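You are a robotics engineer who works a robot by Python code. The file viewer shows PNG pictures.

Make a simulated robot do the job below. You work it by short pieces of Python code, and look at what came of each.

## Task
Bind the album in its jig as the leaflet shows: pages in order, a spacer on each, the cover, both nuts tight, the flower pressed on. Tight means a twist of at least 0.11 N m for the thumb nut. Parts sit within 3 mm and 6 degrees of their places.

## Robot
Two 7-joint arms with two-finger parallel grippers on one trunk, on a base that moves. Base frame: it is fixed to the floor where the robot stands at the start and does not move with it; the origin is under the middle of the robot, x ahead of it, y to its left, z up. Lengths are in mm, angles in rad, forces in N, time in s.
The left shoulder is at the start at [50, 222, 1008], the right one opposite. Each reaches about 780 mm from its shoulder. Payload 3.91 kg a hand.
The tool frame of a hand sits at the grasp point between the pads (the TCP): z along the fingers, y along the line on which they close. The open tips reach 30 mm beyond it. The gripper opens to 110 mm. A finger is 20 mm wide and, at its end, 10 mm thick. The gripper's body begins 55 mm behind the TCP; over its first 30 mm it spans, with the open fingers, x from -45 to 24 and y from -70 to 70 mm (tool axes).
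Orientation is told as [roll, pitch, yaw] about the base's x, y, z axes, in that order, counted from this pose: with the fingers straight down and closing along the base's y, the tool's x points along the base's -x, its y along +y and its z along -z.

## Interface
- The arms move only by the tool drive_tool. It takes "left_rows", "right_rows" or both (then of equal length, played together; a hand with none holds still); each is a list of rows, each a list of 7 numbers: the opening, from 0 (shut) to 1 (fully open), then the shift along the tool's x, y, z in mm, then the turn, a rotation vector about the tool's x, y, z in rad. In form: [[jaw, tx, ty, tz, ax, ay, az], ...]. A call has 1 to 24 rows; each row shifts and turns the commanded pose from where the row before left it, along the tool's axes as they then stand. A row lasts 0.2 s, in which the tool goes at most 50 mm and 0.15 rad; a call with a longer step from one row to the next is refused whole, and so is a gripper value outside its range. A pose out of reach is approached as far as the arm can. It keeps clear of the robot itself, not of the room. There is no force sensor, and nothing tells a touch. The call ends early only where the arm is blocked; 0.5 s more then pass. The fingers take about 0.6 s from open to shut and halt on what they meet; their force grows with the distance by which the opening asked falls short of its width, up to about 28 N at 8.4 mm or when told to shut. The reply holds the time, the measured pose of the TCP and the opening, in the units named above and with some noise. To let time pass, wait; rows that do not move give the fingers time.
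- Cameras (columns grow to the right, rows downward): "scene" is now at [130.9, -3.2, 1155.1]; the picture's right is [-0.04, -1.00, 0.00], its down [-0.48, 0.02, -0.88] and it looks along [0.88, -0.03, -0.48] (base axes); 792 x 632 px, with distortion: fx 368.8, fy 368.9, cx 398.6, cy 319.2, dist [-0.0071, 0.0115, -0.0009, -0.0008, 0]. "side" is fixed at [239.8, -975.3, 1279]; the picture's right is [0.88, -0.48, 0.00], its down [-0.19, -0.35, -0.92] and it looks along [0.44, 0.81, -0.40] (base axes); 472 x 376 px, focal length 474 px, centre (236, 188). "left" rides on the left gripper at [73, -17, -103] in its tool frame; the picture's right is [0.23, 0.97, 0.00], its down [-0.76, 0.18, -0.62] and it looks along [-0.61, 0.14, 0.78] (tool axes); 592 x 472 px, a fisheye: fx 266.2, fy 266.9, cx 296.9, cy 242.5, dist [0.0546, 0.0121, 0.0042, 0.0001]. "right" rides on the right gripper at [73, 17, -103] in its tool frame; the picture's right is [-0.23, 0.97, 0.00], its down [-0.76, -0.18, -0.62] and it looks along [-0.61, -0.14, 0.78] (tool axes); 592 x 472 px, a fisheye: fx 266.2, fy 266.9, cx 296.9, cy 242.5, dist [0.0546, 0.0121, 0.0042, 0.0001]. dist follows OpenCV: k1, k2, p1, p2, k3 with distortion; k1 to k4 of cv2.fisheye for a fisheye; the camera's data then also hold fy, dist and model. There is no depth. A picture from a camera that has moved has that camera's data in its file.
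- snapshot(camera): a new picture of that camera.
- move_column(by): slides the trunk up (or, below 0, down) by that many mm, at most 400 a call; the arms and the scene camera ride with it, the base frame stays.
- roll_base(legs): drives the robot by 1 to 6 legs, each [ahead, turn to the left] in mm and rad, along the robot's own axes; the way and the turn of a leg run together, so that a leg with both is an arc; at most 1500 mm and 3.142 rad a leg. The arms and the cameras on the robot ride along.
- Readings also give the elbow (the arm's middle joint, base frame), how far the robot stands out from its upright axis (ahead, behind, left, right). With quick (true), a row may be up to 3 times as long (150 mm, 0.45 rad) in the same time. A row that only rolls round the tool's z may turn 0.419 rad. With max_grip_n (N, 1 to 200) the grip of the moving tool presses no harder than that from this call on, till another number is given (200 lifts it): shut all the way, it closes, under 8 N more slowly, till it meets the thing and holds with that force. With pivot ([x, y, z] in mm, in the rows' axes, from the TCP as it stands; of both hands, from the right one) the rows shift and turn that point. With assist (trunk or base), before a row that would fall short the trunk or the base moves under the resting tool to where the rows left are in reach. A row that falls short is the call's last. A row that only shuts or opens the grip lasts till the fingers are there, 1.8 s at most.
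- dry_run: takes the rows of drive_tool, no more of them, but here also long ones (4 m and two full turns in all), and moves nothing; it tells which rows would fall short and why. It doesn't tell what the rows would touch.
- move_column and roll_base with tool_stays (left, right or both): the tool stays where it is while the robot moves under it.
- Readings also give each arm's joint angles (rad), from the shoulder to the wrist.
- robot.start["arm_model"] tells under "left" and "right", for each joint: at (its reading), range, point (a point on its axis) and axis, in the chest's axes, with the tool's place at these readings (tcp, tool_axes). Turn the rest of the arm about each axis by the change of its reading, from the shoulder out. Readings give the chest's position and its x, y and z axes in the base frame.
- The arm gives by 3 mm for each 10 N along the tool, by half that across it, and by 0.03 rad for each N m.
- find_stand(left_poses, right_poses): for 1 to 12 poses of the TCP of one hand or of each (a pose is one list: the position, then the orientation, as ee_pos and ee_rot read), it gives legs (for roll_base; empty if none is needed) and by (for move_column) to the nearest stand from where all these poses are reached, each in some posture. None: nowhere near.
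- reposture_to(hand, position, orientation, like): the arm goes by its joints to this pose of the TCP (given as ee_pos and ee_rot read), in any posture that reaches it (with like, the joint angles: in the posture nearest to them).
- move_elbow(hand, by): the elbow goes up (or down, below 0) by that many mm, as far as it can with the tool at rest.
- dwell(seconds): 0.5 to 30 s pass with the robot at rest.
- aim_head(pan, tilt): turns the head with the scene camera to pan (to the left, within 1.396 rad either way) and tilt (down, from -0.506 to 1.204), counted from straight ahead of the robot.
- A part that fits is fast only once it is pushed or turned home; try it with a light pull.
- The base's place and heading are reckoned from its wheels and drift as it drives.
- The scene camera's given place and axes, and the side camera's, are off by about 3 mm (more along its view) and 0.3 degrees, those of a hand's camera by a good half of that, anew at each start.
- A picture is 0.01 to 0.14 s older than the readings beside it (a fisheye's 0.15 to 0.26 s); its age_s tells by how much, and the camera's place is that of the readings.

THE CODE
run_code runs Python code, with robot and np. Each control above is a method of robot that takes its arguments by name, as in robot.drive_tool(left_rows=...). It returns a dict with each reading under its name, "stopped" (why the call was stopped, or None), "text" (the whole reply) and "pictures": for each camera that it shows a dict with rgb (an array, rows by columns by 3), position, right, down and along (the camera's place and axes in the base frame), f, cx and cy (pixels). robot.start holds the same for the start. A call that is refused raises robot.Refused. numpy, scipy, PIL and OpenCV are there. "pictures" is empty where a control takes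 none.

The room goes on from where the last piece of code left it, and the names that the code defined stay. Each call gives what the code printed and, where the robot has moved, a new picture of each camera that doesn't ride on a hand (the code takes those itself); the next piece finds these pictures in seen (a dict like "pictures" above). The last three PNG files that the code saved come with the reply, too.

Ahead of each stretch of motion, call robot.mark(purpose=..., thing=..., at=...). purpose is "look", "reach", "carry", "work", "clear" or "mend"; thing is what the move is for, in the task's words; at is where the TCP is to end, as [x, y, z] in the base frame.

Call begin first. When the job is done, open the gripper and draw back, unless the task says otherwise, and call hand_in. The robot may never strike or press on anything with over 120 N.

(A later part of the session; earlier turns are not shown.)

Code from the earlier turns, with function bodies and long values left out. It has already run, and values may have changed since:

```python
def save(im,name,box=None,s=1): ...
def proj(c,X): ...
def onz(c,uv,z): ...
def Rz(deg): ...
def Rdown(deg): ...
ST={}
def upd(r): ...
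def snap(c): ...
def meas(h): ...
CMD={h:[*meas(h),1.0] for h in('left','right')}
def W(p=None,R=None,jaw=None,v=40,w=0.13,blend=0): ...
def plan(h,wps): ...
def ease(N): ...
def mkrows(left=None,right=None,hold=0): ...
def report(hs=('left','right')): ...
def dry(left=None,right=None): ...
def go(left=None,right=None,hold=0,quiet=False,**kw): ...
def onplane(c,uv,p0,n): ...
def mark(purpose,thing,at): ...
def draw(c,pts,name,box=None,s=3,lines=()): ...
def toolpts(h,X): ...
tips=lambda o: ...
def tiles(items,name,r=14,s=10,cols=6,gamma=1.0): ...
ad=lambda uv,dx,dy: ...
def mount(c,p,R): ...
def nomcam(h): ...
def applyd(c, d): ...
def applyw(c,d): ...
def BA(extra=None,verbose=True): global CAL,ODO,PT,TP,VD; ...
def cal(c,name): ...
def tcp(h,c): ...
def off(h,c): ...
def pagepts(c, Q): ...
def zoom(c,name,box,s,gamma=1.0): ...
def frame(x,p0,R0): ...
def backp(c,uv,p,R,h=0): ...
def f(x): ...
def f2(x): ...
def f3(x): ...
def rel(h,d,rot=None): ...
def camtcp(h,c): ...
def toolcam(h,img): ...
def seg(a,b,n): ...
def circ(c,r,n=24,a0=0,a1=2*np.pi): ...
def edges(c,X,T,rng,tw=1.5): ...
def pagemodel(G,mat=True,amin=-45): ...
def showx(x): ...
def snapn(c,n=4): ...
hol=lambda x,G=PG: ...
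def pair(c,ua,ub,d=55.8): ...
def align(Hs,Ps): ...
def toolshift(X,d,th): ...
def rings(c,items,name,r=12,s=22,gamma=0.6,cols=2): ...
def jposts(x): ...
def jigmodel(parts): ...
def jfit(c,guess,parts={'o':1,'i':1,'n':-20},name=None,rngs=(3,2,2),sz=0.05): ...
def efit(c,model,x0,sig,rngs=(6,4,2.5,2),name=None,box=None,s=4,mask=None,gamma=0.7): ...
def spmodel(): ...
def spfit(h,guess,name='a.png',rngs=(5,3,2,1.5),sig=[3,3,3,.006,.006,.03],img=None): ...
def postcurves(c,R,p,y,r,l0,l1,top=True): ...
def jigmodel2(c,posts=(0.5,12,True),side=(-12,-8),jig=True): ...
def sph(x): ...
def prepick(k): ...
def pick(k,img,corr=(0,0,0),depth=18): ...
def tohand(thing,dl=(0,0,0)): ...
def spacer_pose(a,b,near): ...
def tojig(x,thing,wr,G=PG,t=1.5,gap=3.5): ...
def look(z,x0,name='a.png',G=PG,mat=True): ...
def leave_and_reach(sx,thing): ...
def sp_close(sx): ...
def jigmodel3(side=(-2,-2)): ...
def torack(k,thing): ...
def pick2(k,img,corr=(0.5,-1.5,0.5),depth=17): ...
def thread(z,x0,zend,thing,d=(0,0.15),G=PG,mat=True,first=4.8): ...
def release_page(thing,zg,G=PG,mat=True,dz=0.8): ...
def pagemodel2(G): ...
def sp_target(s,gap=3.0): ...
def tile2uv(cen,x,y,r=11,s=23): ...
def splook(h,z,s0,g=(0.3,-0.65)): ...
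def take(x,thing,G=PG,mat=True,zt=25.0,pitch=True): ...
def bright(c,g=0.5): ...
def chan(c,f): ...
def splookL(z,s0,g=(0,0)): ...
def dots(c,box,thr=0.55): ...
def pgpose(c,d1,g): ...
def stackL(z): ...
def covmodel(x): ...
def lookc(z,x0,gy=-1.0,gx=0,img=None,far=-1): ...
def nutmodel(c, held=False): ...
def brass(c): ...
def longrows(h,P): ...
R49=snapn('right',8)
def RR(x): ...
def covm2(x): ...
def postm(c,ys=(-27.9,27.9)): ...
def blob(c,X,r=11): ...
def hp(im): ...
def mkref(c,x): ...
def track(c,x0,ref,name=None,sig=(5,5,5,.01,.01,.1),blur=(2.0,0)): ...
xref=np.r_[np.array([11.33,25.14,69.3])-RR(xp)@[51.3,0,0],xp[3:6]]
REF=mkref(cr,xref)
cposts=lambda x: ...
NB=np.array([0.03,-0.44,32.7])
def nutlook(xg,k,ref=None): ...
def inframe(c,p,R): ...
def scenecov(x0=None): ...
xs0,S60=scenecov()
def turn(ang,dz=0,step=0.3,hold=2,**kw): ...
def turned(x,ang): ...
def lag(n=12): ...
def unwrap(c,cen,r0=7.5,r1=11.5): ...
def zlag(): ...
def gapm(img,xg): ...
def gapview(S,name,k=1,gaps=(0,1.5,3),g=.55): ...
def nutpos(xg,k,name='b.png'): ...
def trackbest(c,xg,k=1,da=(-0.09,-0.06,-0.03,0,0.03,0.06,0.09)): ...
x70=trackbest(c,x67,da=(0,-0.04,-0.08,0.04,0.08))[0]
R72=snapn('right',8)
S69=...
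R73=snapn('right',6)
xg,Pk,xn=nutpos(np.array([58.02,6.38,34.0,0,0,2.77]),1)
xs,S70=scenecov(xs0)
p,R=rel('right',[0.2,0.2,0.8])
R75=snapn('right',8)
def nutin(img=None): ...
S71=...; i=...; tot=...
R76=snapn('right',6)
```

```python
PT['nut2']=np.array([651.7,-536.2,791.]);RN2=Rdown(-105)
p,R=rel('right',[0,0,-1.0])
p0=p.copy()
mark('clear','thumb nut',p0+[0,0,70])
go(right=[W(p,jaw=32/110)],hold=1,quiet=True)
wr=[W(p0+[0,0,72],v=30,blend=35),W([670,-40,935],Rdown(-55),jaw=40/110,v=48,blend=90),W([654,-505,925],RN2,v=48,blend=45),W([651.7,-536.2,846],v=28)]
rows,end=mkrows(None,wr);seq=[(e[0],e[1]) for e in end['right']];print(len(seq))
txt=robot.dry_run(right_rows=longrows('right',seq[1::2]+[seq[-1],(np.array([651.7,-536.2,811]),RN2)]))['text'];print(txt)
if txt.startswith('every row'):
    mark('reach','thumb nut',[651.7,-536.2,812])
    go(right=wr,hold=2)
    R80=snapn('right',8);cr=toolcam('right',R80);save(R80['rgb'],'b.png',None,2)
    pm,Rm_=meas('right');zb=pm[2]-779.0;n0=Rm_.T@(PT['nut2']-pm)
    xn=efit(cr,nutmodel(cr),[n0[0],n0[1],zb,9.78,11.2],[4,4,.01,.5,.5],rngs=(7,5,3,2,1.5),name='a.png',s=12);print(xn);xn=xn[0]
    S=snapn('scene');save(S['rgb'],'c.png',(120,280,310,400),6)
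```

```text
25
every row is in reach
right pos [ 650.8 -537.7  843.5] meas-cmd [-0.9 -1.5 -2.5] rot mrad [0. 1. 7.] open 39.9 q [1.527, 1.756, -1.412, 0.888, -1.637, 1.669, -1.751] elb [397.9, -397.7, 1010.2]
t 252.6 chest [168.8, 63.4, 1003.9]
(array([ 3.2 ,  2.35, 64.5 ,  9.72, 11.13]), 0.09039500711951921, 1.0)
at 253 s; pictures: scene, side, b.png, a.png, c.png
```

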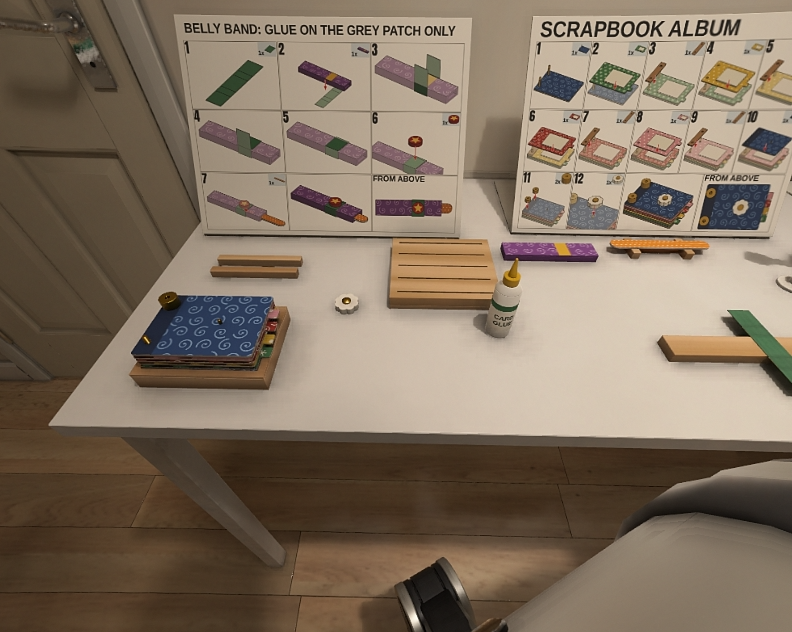

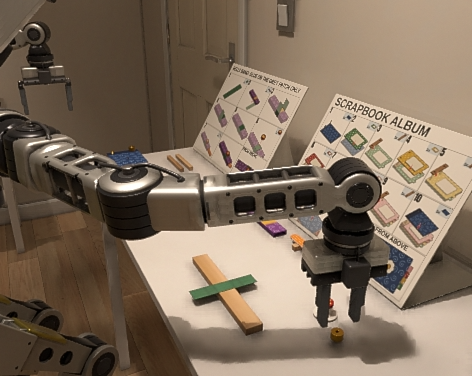

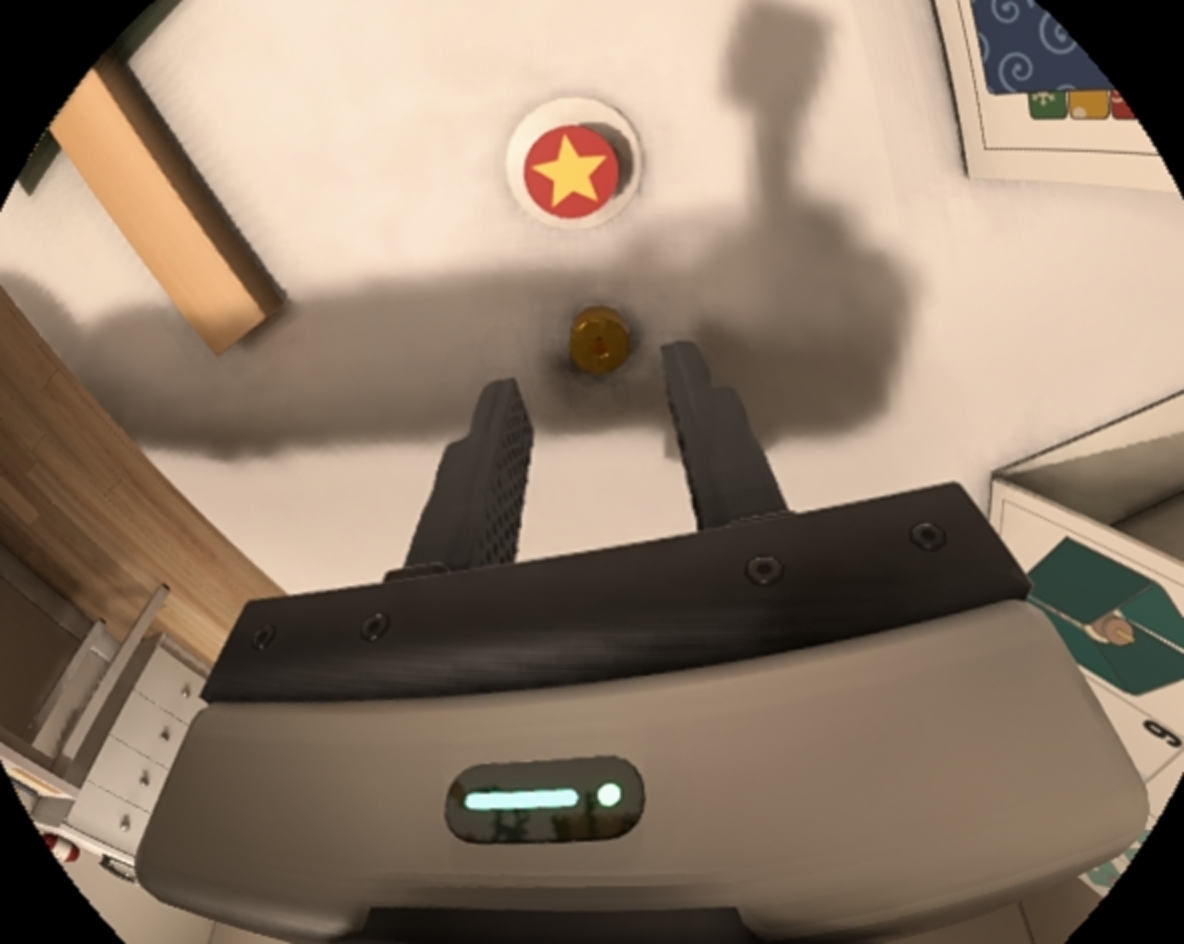

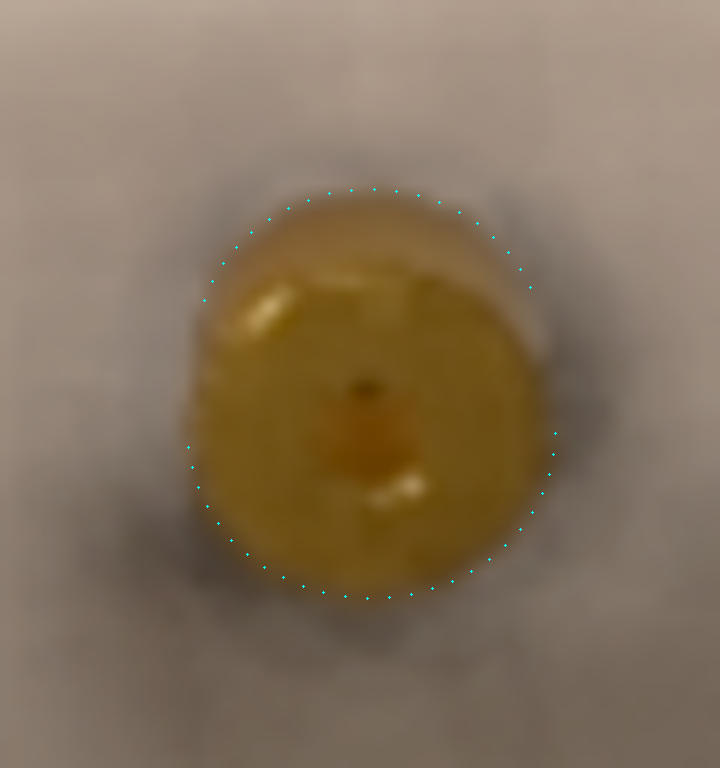

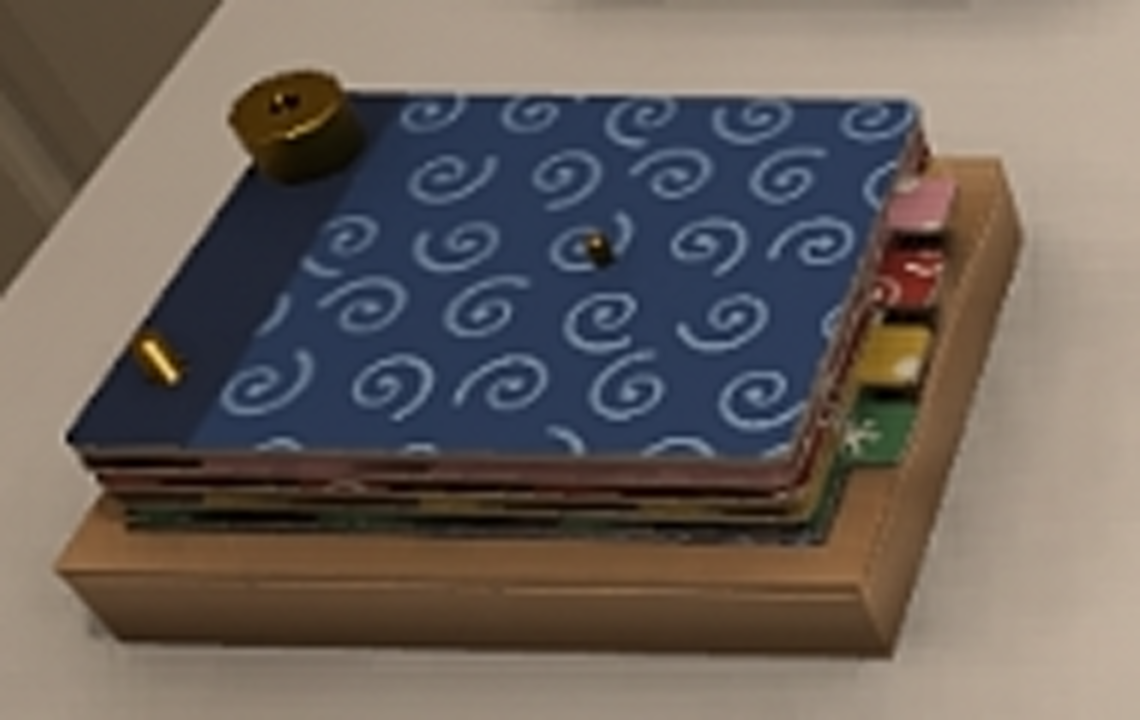

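```python
pg,Rg=rel('right',[2.9,2.6,32.5])
go(right=[W(pg,Rg,jaw=33/110,v=9)],hold=2)
R81=snapn('right',8);cr=toolcam('right',R81)
xn=efit(cr,nutmodel(cr),[0,0,33,9.75,11.3],[3,3,3,.02,.02],rngs=(6,4,3,2,1.5),name='a.png',s=10,box=(255,160,345,245));print(xn);xn=xn[0]
```

```text
right pos [ 656.4 -534.1  814.1] meas-cmd [ 1.44 -0.03  0.6 ] rot mrad [-2.  1.  8.] open 33.3 q [1.494, 1.747, -1.525, 0.887, -1.541, 1.56, -1.744] elb [402.6, -398.5, 1007.6]
t 254.3 chest [168.9, 63.3, 1003.9]
(array([-0.62, -1.51, 34.55,  9.75, 11.3 ]), 0.120174767878508, 0.9565217391304348)
at 254 s; pictures: scene, side, a.png
```

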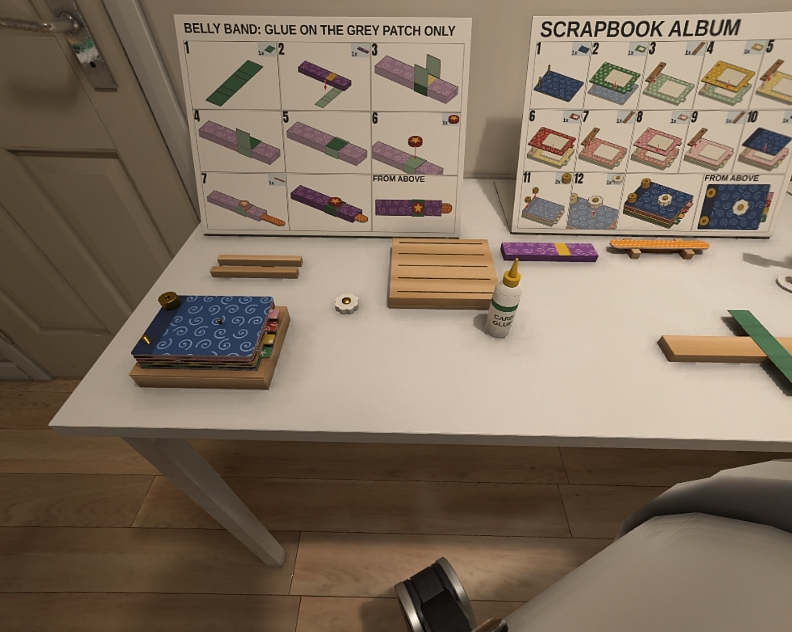

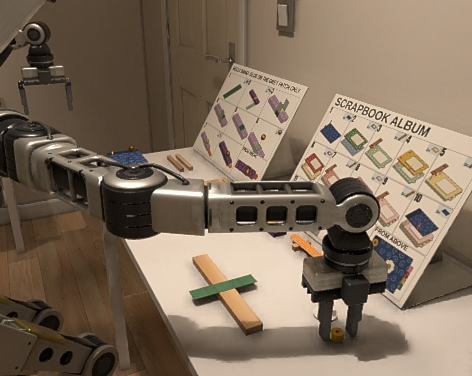

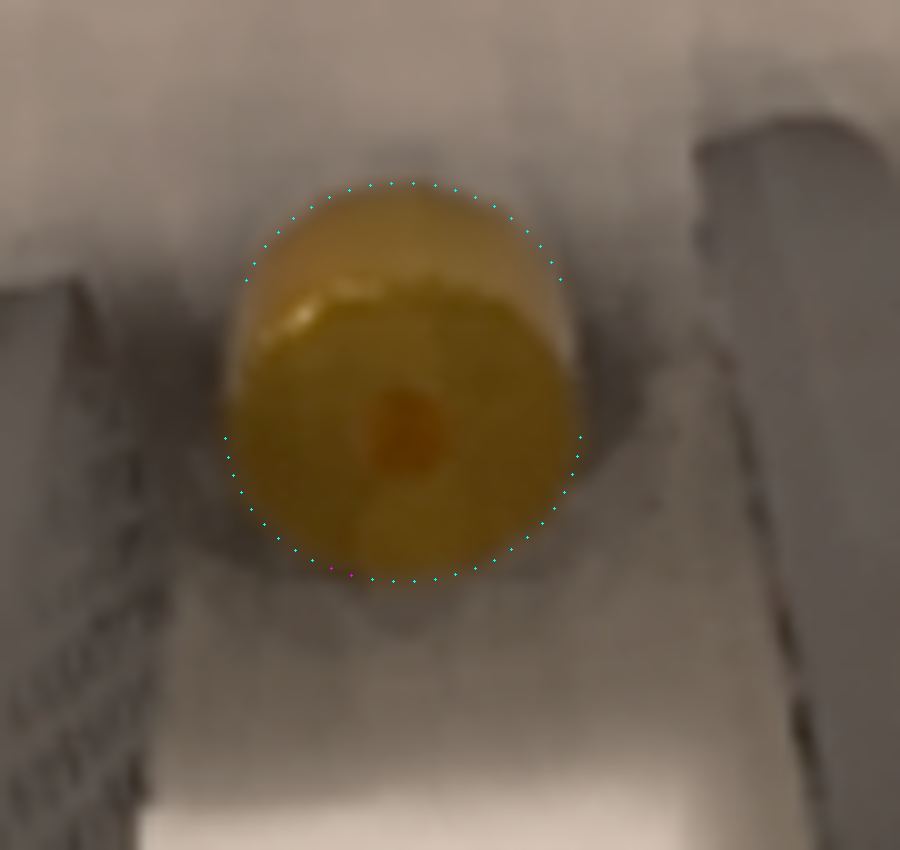

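```python
pg,Rg=rel('right',[-0.4,-1.1,1.4])
go(right=[W(pg,Rg,v=3)],quiet=True)
go(right=[W(jaw=0)],hold=2,max_grip_n=24)
R82=snapn('right',8);cr=toolcam('right',R82)
xn=efit(cr,nutmodel(cr,True),[0,-0.4,32.7,9.75,11.3],[3,3,.01,.3,.05],rngs=(3,2,1.5),name='a.png',s=10,box=(255,165,345,245));print(xn);xn=xn[0]
PN2=np.array([543.6,339.6,832.8])
RT2=Rdown(70)
p0=CMD['right'][0]
wr=[W(p0+[0,0,105],v=35,blend=45),W([668,-40,932],Rdown(-15),v=48,blend=90),W(PN2+[6,-15,85],RT2,v=48,blend=25),W(PN2+[0,0,32.7+31],v=25)]
rows,end=mkrows(None,wr);seq=[(e[0],e[1]) for e in end['right']];print(len(seq))
P=seq[1::2]+[seq[-1]]+[(PN2+[0,0,28],Rdown(70-a)) for a in(0,80,160,240,300,320,328)]
print(robot.dry_run(right_rows=longrows('right',P))['text'],len(P))
```

```text
right pos [ 654.6 -534.9  813.9] meas-cmd [ 0.8  -0.73  1.8 ] rot mrad [0. 1. 7.] open 18.5 q [1.492, 1.752, -1.527, 0.894, -1.538, 1.557, -1.742] elb [400.0, -396.4, 1008.4]
t 256.0 chest [168.9, 63.3, 1003.9]
(array([ 0.01, -0.23, 32.7 ,  9.66, 11.3 ]), 0.09911680117609897, 1.0)
29
every row is in reach 22
at 256 s; pictures: scene, side, a.png
```

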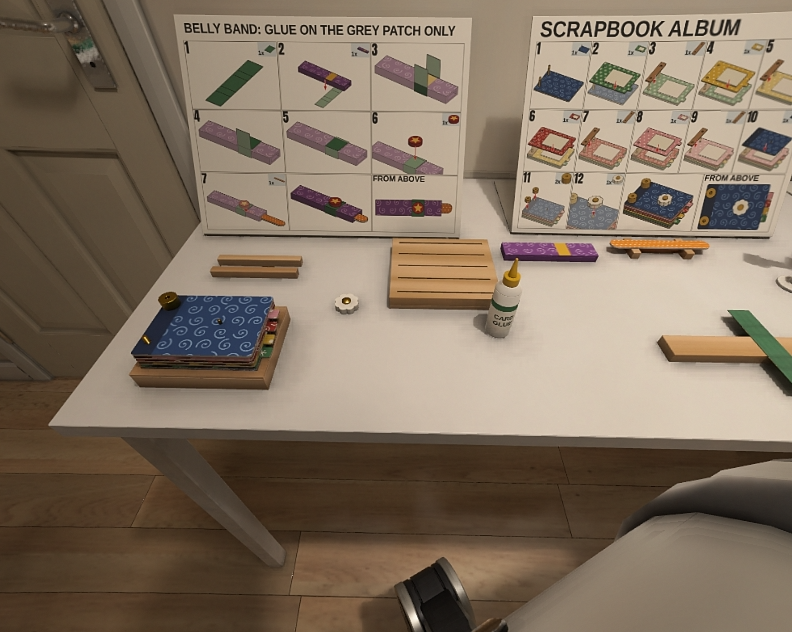

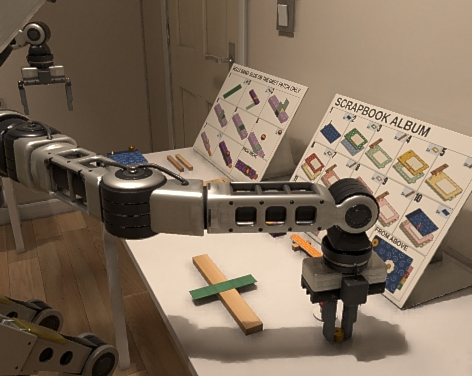

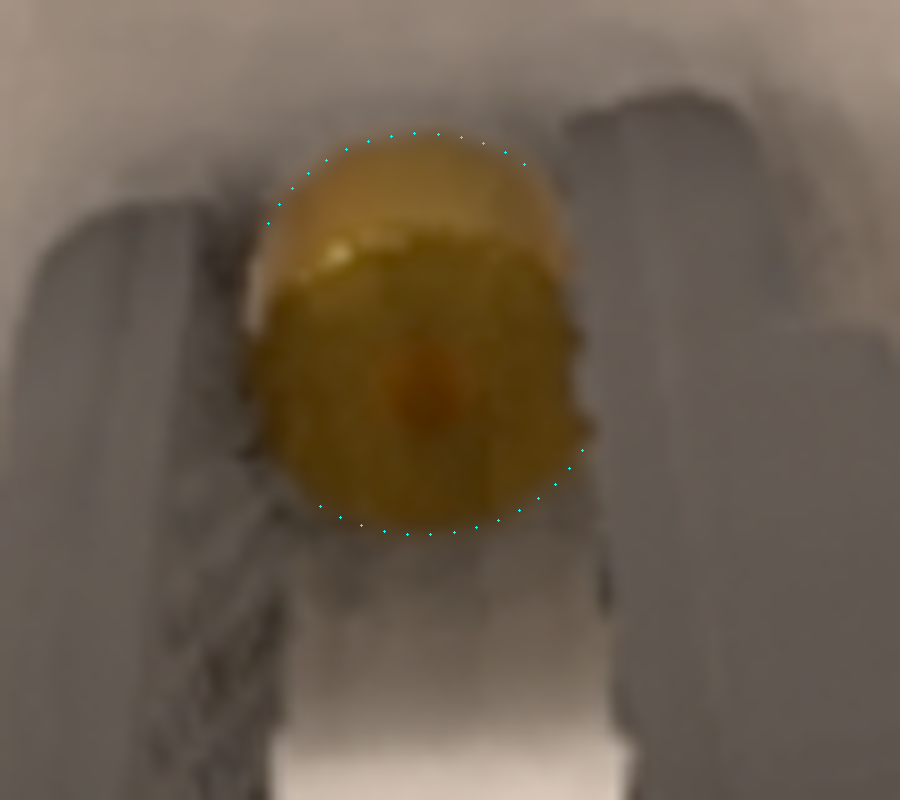

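```python
wr=[W(p0+[0,0,105],v=40,w=.18,blend=45),W([668,-40,932],Rdown(-15),v=66,w=.18,blend=90),W(PN2+[6,-15,85],RT2,v=62,w=.18,blend=25),W(PN2+[0,0,32.7+31],v=22)]
rows,end=mkrows(None,wr);print(len(rows['right_rows']))
mark('carry','thumb nut',PN2+[0,0,28])
go(right=wr,hold=2,quick=True)
R83=snapn('right',8);cr=toolcam('right',R83)
save(bright(cr,.7)['rgb'],'c.png',None,2)
print(ST["right joints allow a turn about the tool's z of"])
NB=np.array([-0.4,-0.3,33.5])
a=158.3-4+0.3;pm,Rm_=meas('right');pn=Rm_.T@(PN2-pm)
g=np.r_[pn+[0,0,6.7]-Rz(a)@[51.3,-27.9,0],0,0,np.radians(a)]
x83,ncc,n=track(cr,g,REF,blur=(3,2,0));print(x83,ncc,cposts(x83))
P=cposts(x83)[0];u=blob(cr,P+[0,0,3.3],r=9);Q=onz(cr,u,P[2]+3.4);print('blob',Q)
xn=efit(cr,nutmodel(cr,True),[*NB,9.75,11.3],[3,3,.01,.3,.05],rngs=(3,2,1.5),name='b.png',s=8,box=(245,125,355,245));print(xn)
```

```text
22
right pos [542.4 337.6 896.9] meas-cmd [-1.2 -2.   0.4] rot mrad [4. 2. 5.] open 18.5 q [1.723, -0.098, -1.489, 1.121, -1.461, 1.693, -2.702] elb [551.4, 50.6, 1048.8]
t 260.9 chest [168.9, 65.6, 1002.6]
[5.76, -0.175]
[ 34.02 -44.8   63.47   0.    -0.19   2.68] 0.069 [[  2.45   3.06  50.5 ]
 [-21.96 -46.88  45.64]]
code129:5: RuntimeWarning: invalid value encountered in divide
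  return np.array([(w*xx).sum(),(w*yy).sum()])/w.sum()
blob [nan nan nan]
(array([-0.22, -0.26, 33.5 ,  9.9 , 11.3 ]), 0.09556350573791625, 1.0)
at 261 s; pictures: scene, side, c.png, b.png
```

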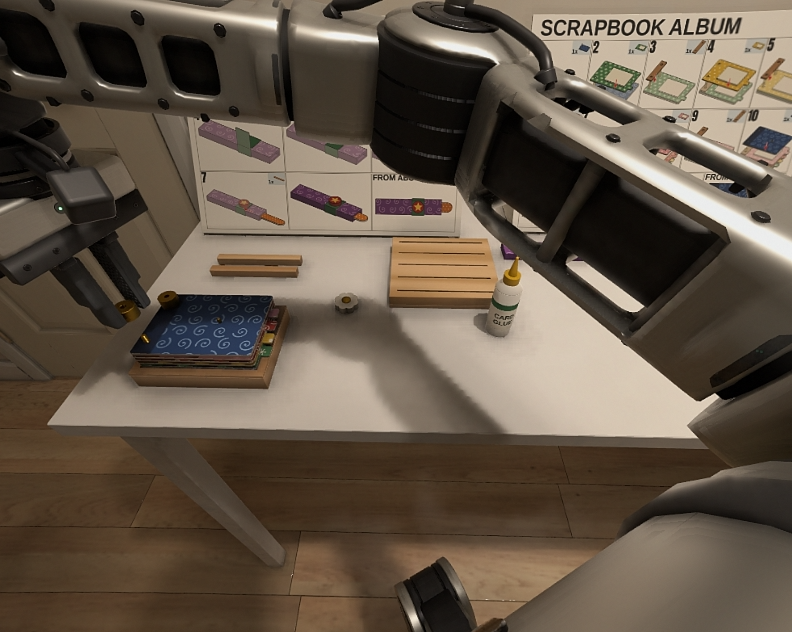

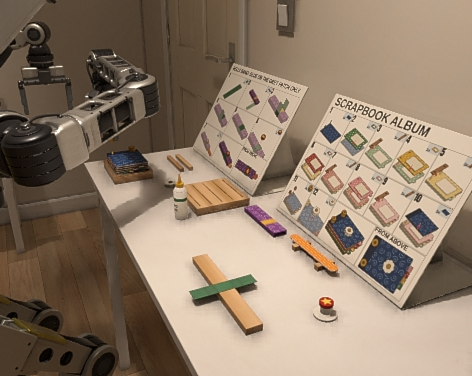

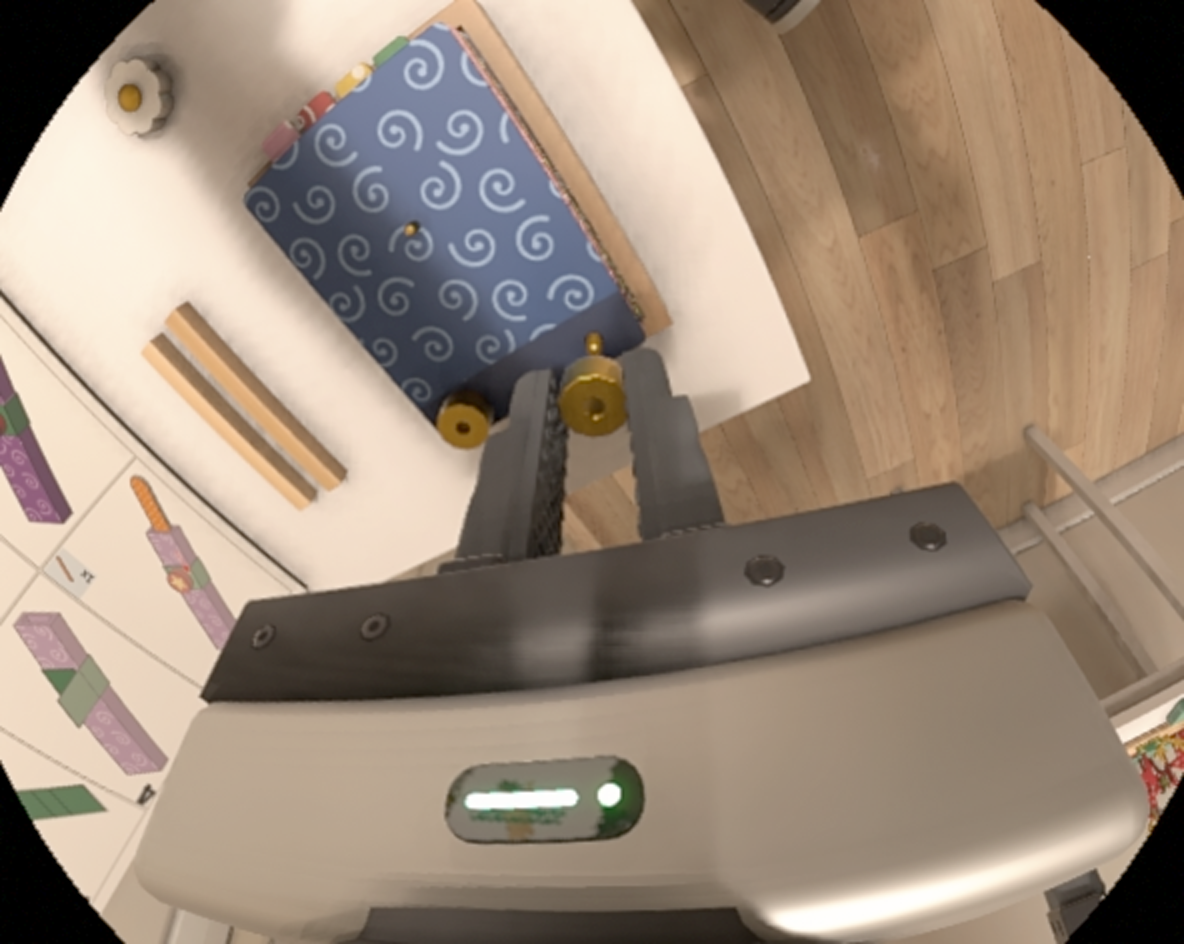

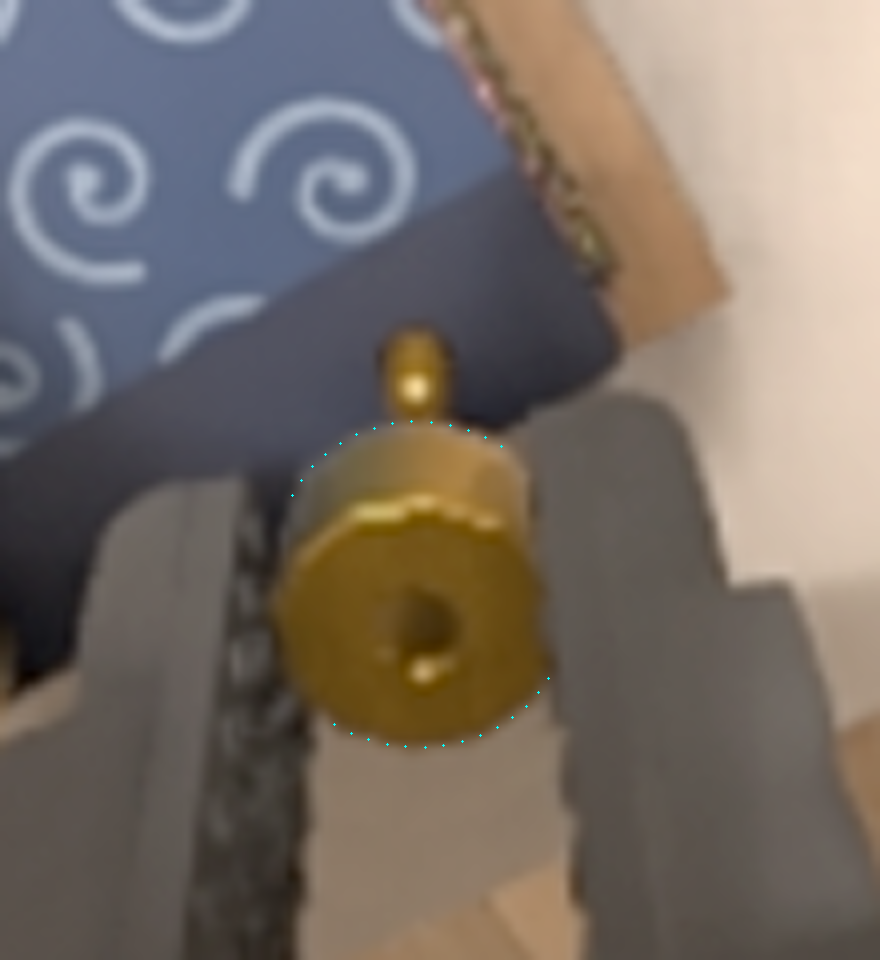

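```python
a=162.9
g=np.r_[pn+[0,0,6.7]-Rz(a)@[51.3,-27.9,0],0,0,np.radians(a)]
x83,ncc,n=trackbest(cr,g,k=0);print(x83,ncc,cposts(x83))
P=cposts(x83)[0]
cy=chan(cr,lambda r,g,b:110+1.2*(r-b))
def post1(x):
    S=postcurves(cr,np.eye(3),np.array([x[0],x[1],P[2]]),0,x[2],0.5,5,False);return np.vstack([a for a,b in S]),np.vstack([b for a,b in S])
print(efit(cy,post1,[P[0],P[1],2.4],[.01,1,.2],rngs=(2,1.5)))
T=[];u=proj(cr,P+[0,0,3.3]);print(u)
rings(cr,[(P+[0,0,3],[(P,2.5,(255,0,0)),(P+[0,0,6.7],2.5,(0,255,255))])],'a.png',r=10,s=22)
c49=toolcam('right',R49);P0=cposts(xref)[1]
rings(c49,[(P0+[0,0,3],[(P0,2.5,(255,0,0)),(P0+[0,0,6.7],2.5,(0,255,255))])],'b.png',r=10,s=22)
```

```text
[ 38.56 -42.73  71.39   0.     0.     2.85] 0.982 [[ -2.47  -1.12  65.06]
 [-18.65 -54.52  64.86]]
numpy/_core/fromnumeric.py:3860: RuntimeWarning: Mean of empty slice.
  return _methods._mean(a, axis=axis, dtype=dtype,
numpy/_core/_methods.py:144: RuntimeWarning: invalid value encountered in scalar divide
  ret = ret.dtype.type(ret / rcount)
(array([-2.47, -1.12,  2.4 ]), nan, 0.0)
[296.22 172.32]
at 261 s; pictures: a.png, b.png
```

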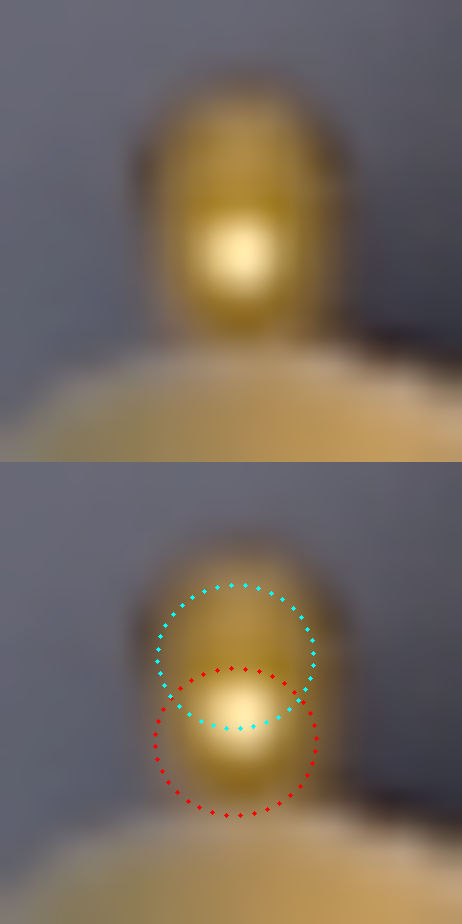

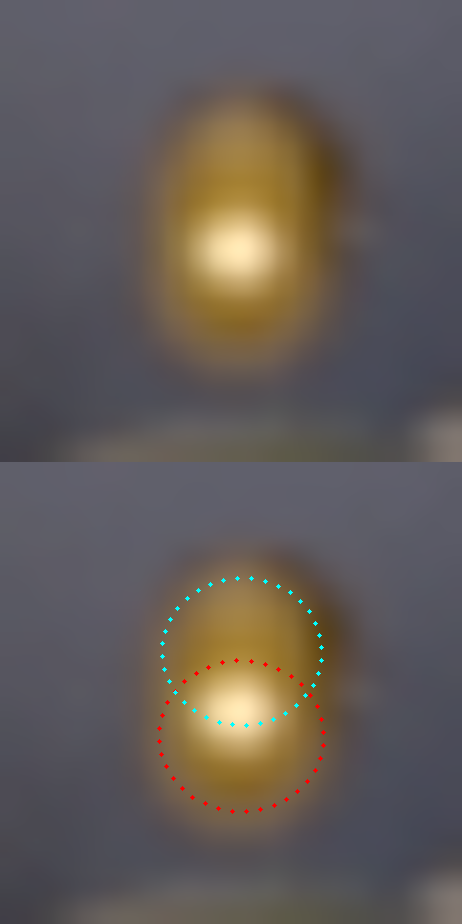

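```python
NB=np.array([0.05,-0.26,33.0]);OFF=np.array([0.3,0.3,0])
d=np.array([-1.1,-1.1,29.5])
p,R=rel('right',d,[0,0,-0.14]);go(right=[W(p,R,v=8)],hold=2)
xg=x83.copy();xg[:3]-=[-2.2,-0.6,29];xg=turned(xg,-0.14)
def nutlook(xg,k):
    img=snapn('right',6);c=toolcam('right',img)
    x,ncc,n=trackbest(c,xg,k=k,da=(0,0.03,-0.03));P=cposts(x)
    xn=efit(c,nutmodel(c,True),[*NB,9.8,11.3],[3,3,.01,.3,.05],rngs=(3,2,1.5))
    e=P[k]+OFF-xn[0][:3]
    print('cover',np.round(x,3),ncc,n,'\npost',P[k],'nut',xn[0],'\npost-nut',e)
    draw(bright(c,.7),[P[k]+OFF,NB],'a.png',(195,80,395,255),5)
    return c,x,e
c,xg,e=nutlook(xg,0)
```

```text
right pos [542.4 339.6 869.3] meas-cmd [-2.61 -0.66  2.3 ] rot mrad [1. 3. 6.] open 18.5 q [1.672, -0.096, -1.518, 1.134, -1.494, 1.649, -2.838] elb [552.6, 52.8, 1033.8]
t 262.4 chest [168.9, 65.6, 1002.6]
cover [ 45.47 -36.52  42.24   0.01   0.     2.99] 0.989 6715 
post [-1.05 -1.15 35.89] nut [-0.   -0.22 33.    9.76 11.3 ] 
post-nut [-0.74 -0.64  2.89]
at 262 s; pictures: scene, side, a.png
```

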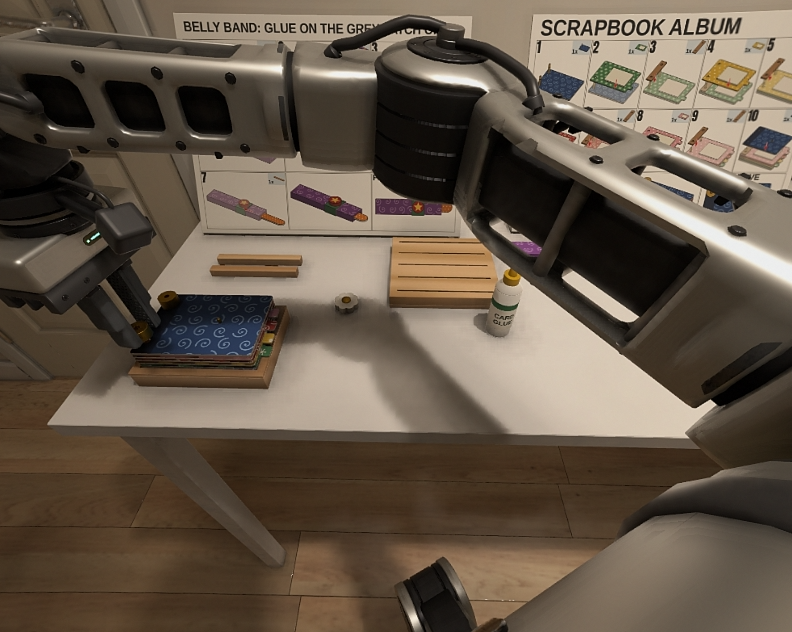

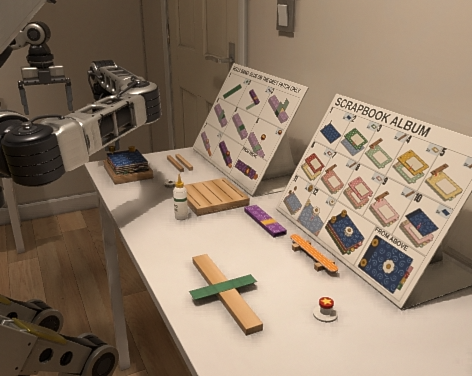

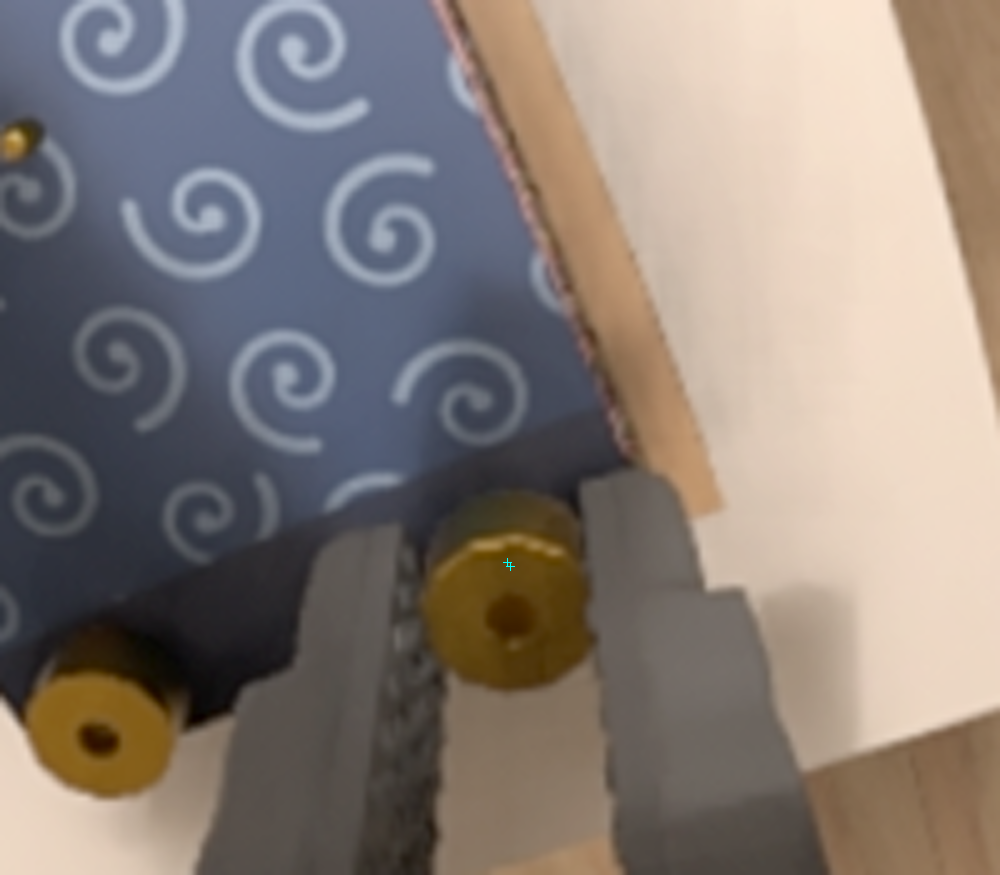

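```python
d=np.array([-0.5,-0.5,2.2])
p,R=rel('right',d);go(right=[W(p,R,v=2)],hold=2)
xg[:3]-=d
c,xg,e=nutlook(xg,0)
```

```text
right pos [543.2 341.  866.4] meas-cmd [-2.4   0.36  1.6 ] rot mrad [1. 3. 6.] open 18.5 q [1.669, -0.096, -1.52, 1.134, -1.496, 1.648, -2.84] elb [549.9, 52.8, 1029.9]
t 263.3 chest [168.9, 65.6, 1002.6]
cover [ 45.72 -36.17  40.94   0.01   0.     2.99] 0.989 6715 
post [-0.77 -0.76 34.6 ] nut [ 0.03 -0.22 33.    9.78 11.3 ] 
post-nut [-0.49 -0.24  1.6 ]
at 263 s; pictures: scene, side, a.png
```

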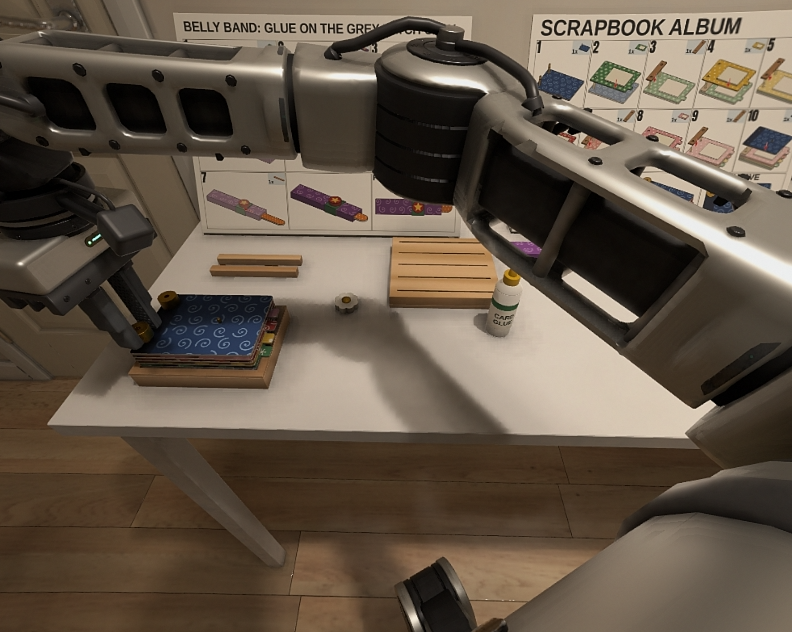

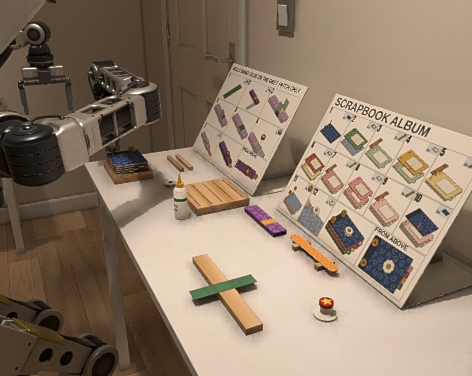

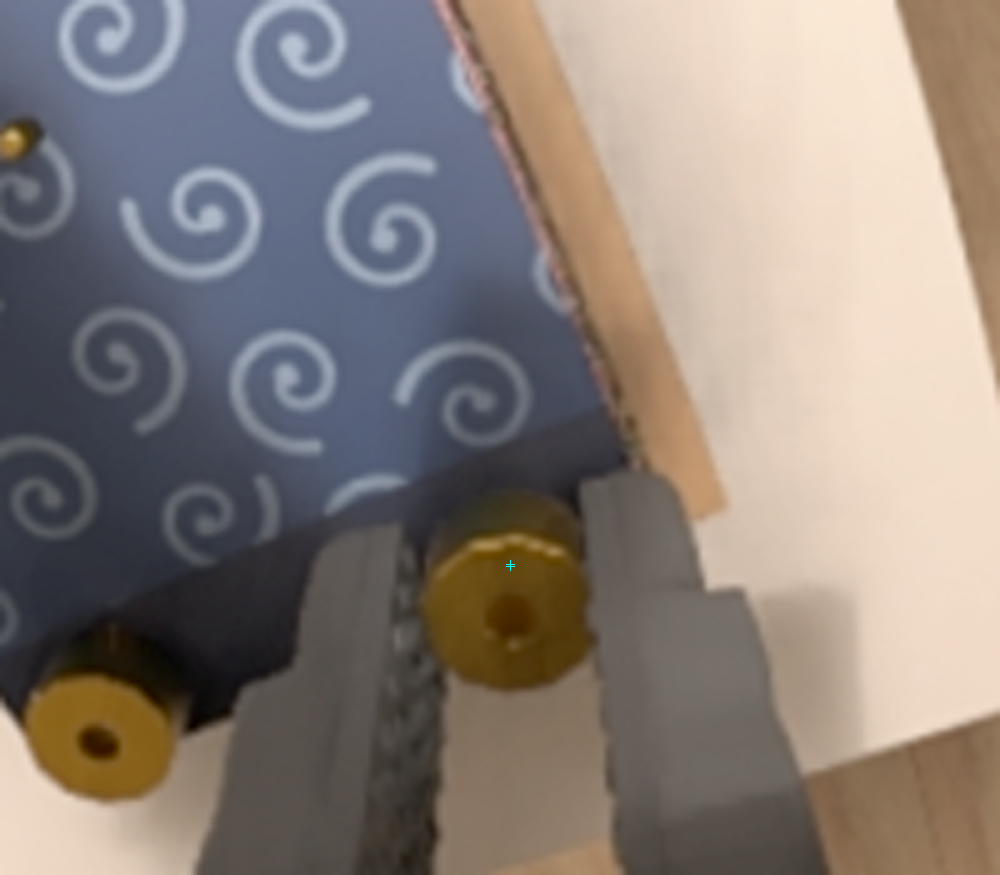

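```python
d=np.array([-0.4,-0.2,1.5])
p,R=rel('right',d);go(right=[W(p,R,v=1.6,blend=.5),W(p+R@[0,0,6.2],v=2)],hold=2)
xg[:3]-=[-.4,-.2,5]
c,xg,e=nutlook(xg,0)
xs,S72=scenecov(xs0);gapview(S72,'b.png',k=0,gaps=(2,3.3,4.6))
print(ST["right joints allow a turn about the tool's z of"])
```

```text
right pos [543.5 340.4 862.6] meas-cmd [-2.38 -0.59  5.5 ] rot mrad [3. 0. 5.] open 18.3 q [1.662, -0.096, -1.525, 1.134, -1.503, 1.639, -2.838] elb [552.9, 53.2, 1029.7]
t 265.0 chest [168.5, 65.3, 1002.6]
cover [ 45.91 -36.26  36.66   0.     0.01   2.98] 0.988 6715 
post [-0.39 -0.59 30.44] nut [-0.1  -0.23 33.    9.71 11.3 ] 
post-nut [ 0.01 -0.07 -2.56]
scene: posts [542.19 339.35 832.7 ] [597.93 336.92 832.58] yaw deg 158.49 0.692 6508
[5.934, -0.175]
at 265 s; pictures: scene, side, a.png, b.png
```

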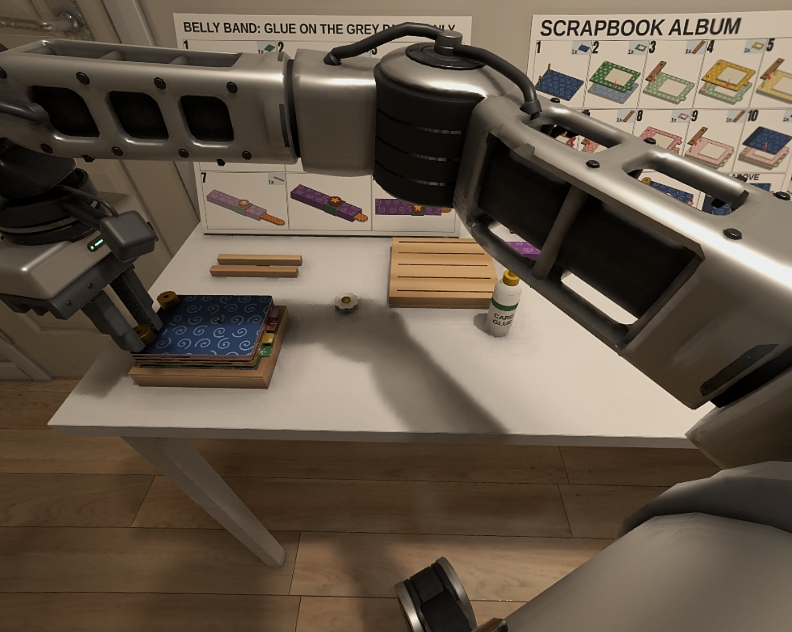

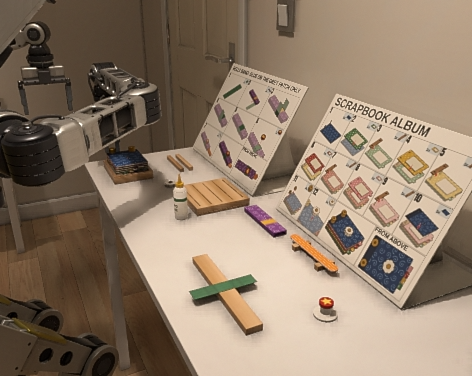

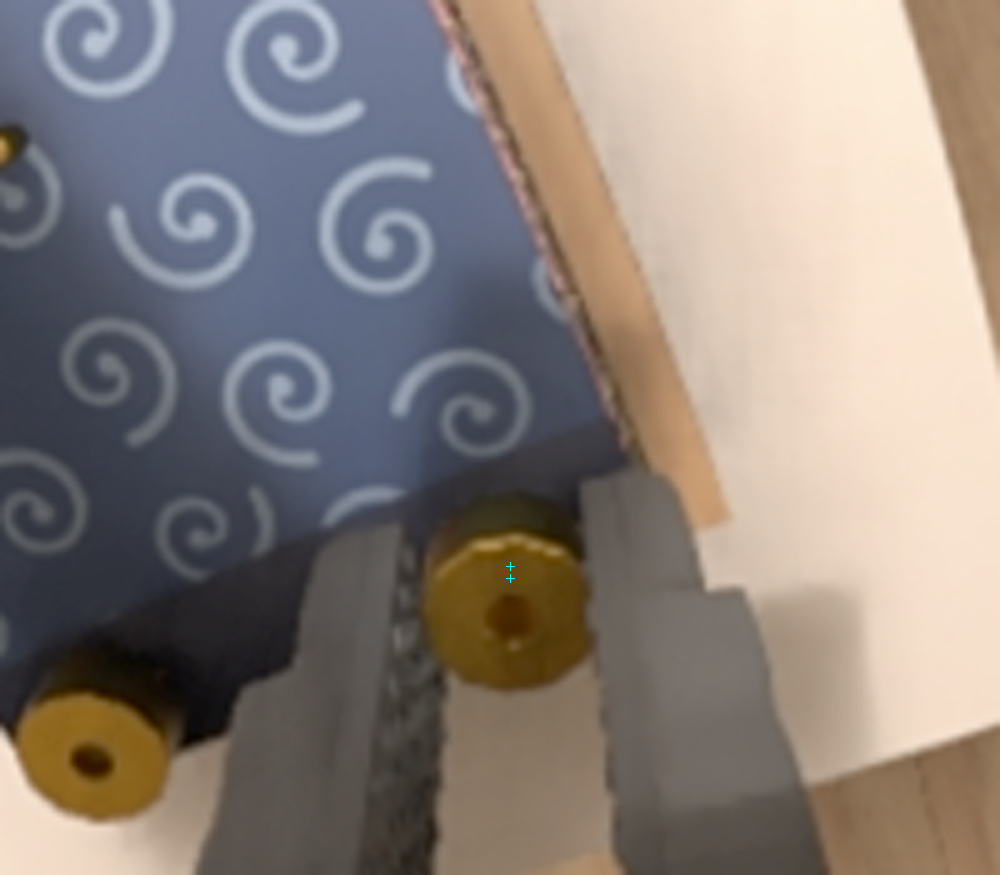

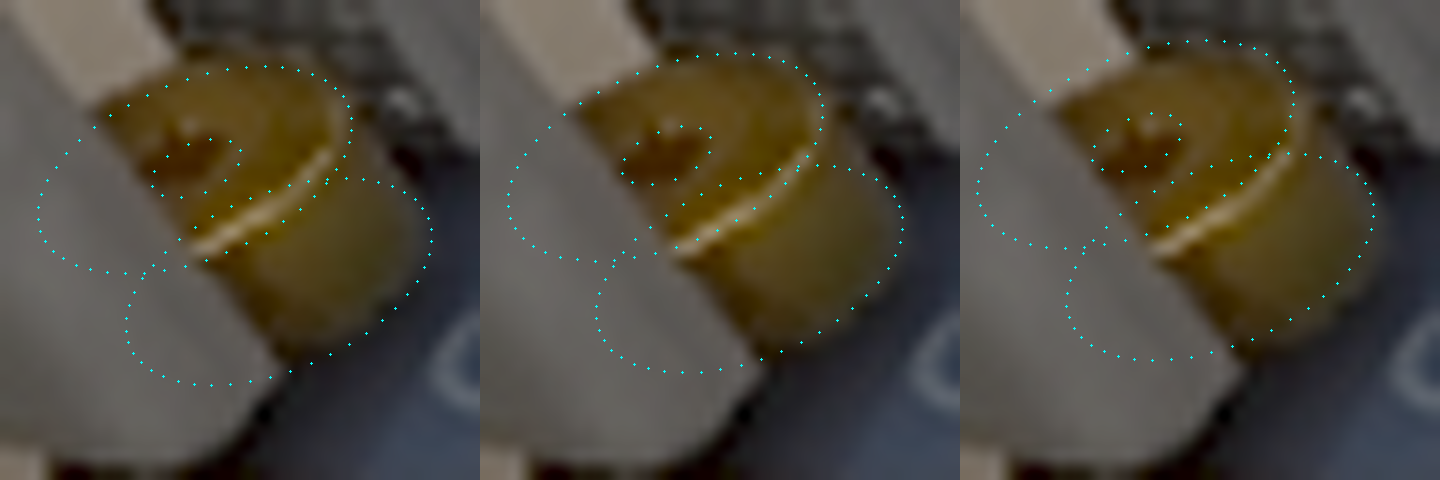

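```python
SA=5.76
def gapm(img,xg,k=0):
    c=toolcam('right',img);x,ncc,n=trackbest(c,xg,k=k,da=(0,0.04,-0.04,0.08));P=cposts(x)
    xn=efit(c,nutmodel(c,True),[*NB,9.8,11.3],[3,3,.01,.3,.05],rngs=(3,2,1.5))[0]
    print(np.round(x,3),ncc,'post',P[k],'nut',xn[:3],'cover z at post',round(P[k][2]+6.7,2));return x
xstart=xg.copy()
mark('work','thumb nut',CMD['right'][0])
turn(SA,dz=-0.8,step=0.36,hold=1)
l=lag(1);xs,S73=scenecov(xs0)
R84=snapn('right',6);xend=gapm(R84,turned(xstart,SA-2*np.pi)-[0,0,0.7,0,0,0])
save(S73['rgb'],'b.png',(120,260,310,400),6)
```

```text
right pos [542.9 340.5 861.1] meas-cmd [-2.98 -0.49  3.2 ] rot mrad [ 4. -2.  3.] open 17.8 q [1.772, -0.101, -1.695, 1.138, -1.332, 1.522, 2.909] elb [549.1, 49.8, 1059.0]
t 269.0 chest [168.8, 65.5, 1002.6]
None [0.175, -5.934]
cam-based offset [-3.5 -0.2  3.2  5.3 -1.3  4.7] sd [0. 0. 0. 0. 0. 0.]
scene: posts [542.26 339.32 832.74] [598.   336.81 832.61] yaw deg 158.57 0.701 6500
[58.16 -5.08 35.19  0.    0.    3.56] 0.981 post [-0.06 -0.43 28.59] nut [-0.41 -0.49 33.  ] cover z at post 35.29
at 269 s; pictures: scene, side, b.png
```

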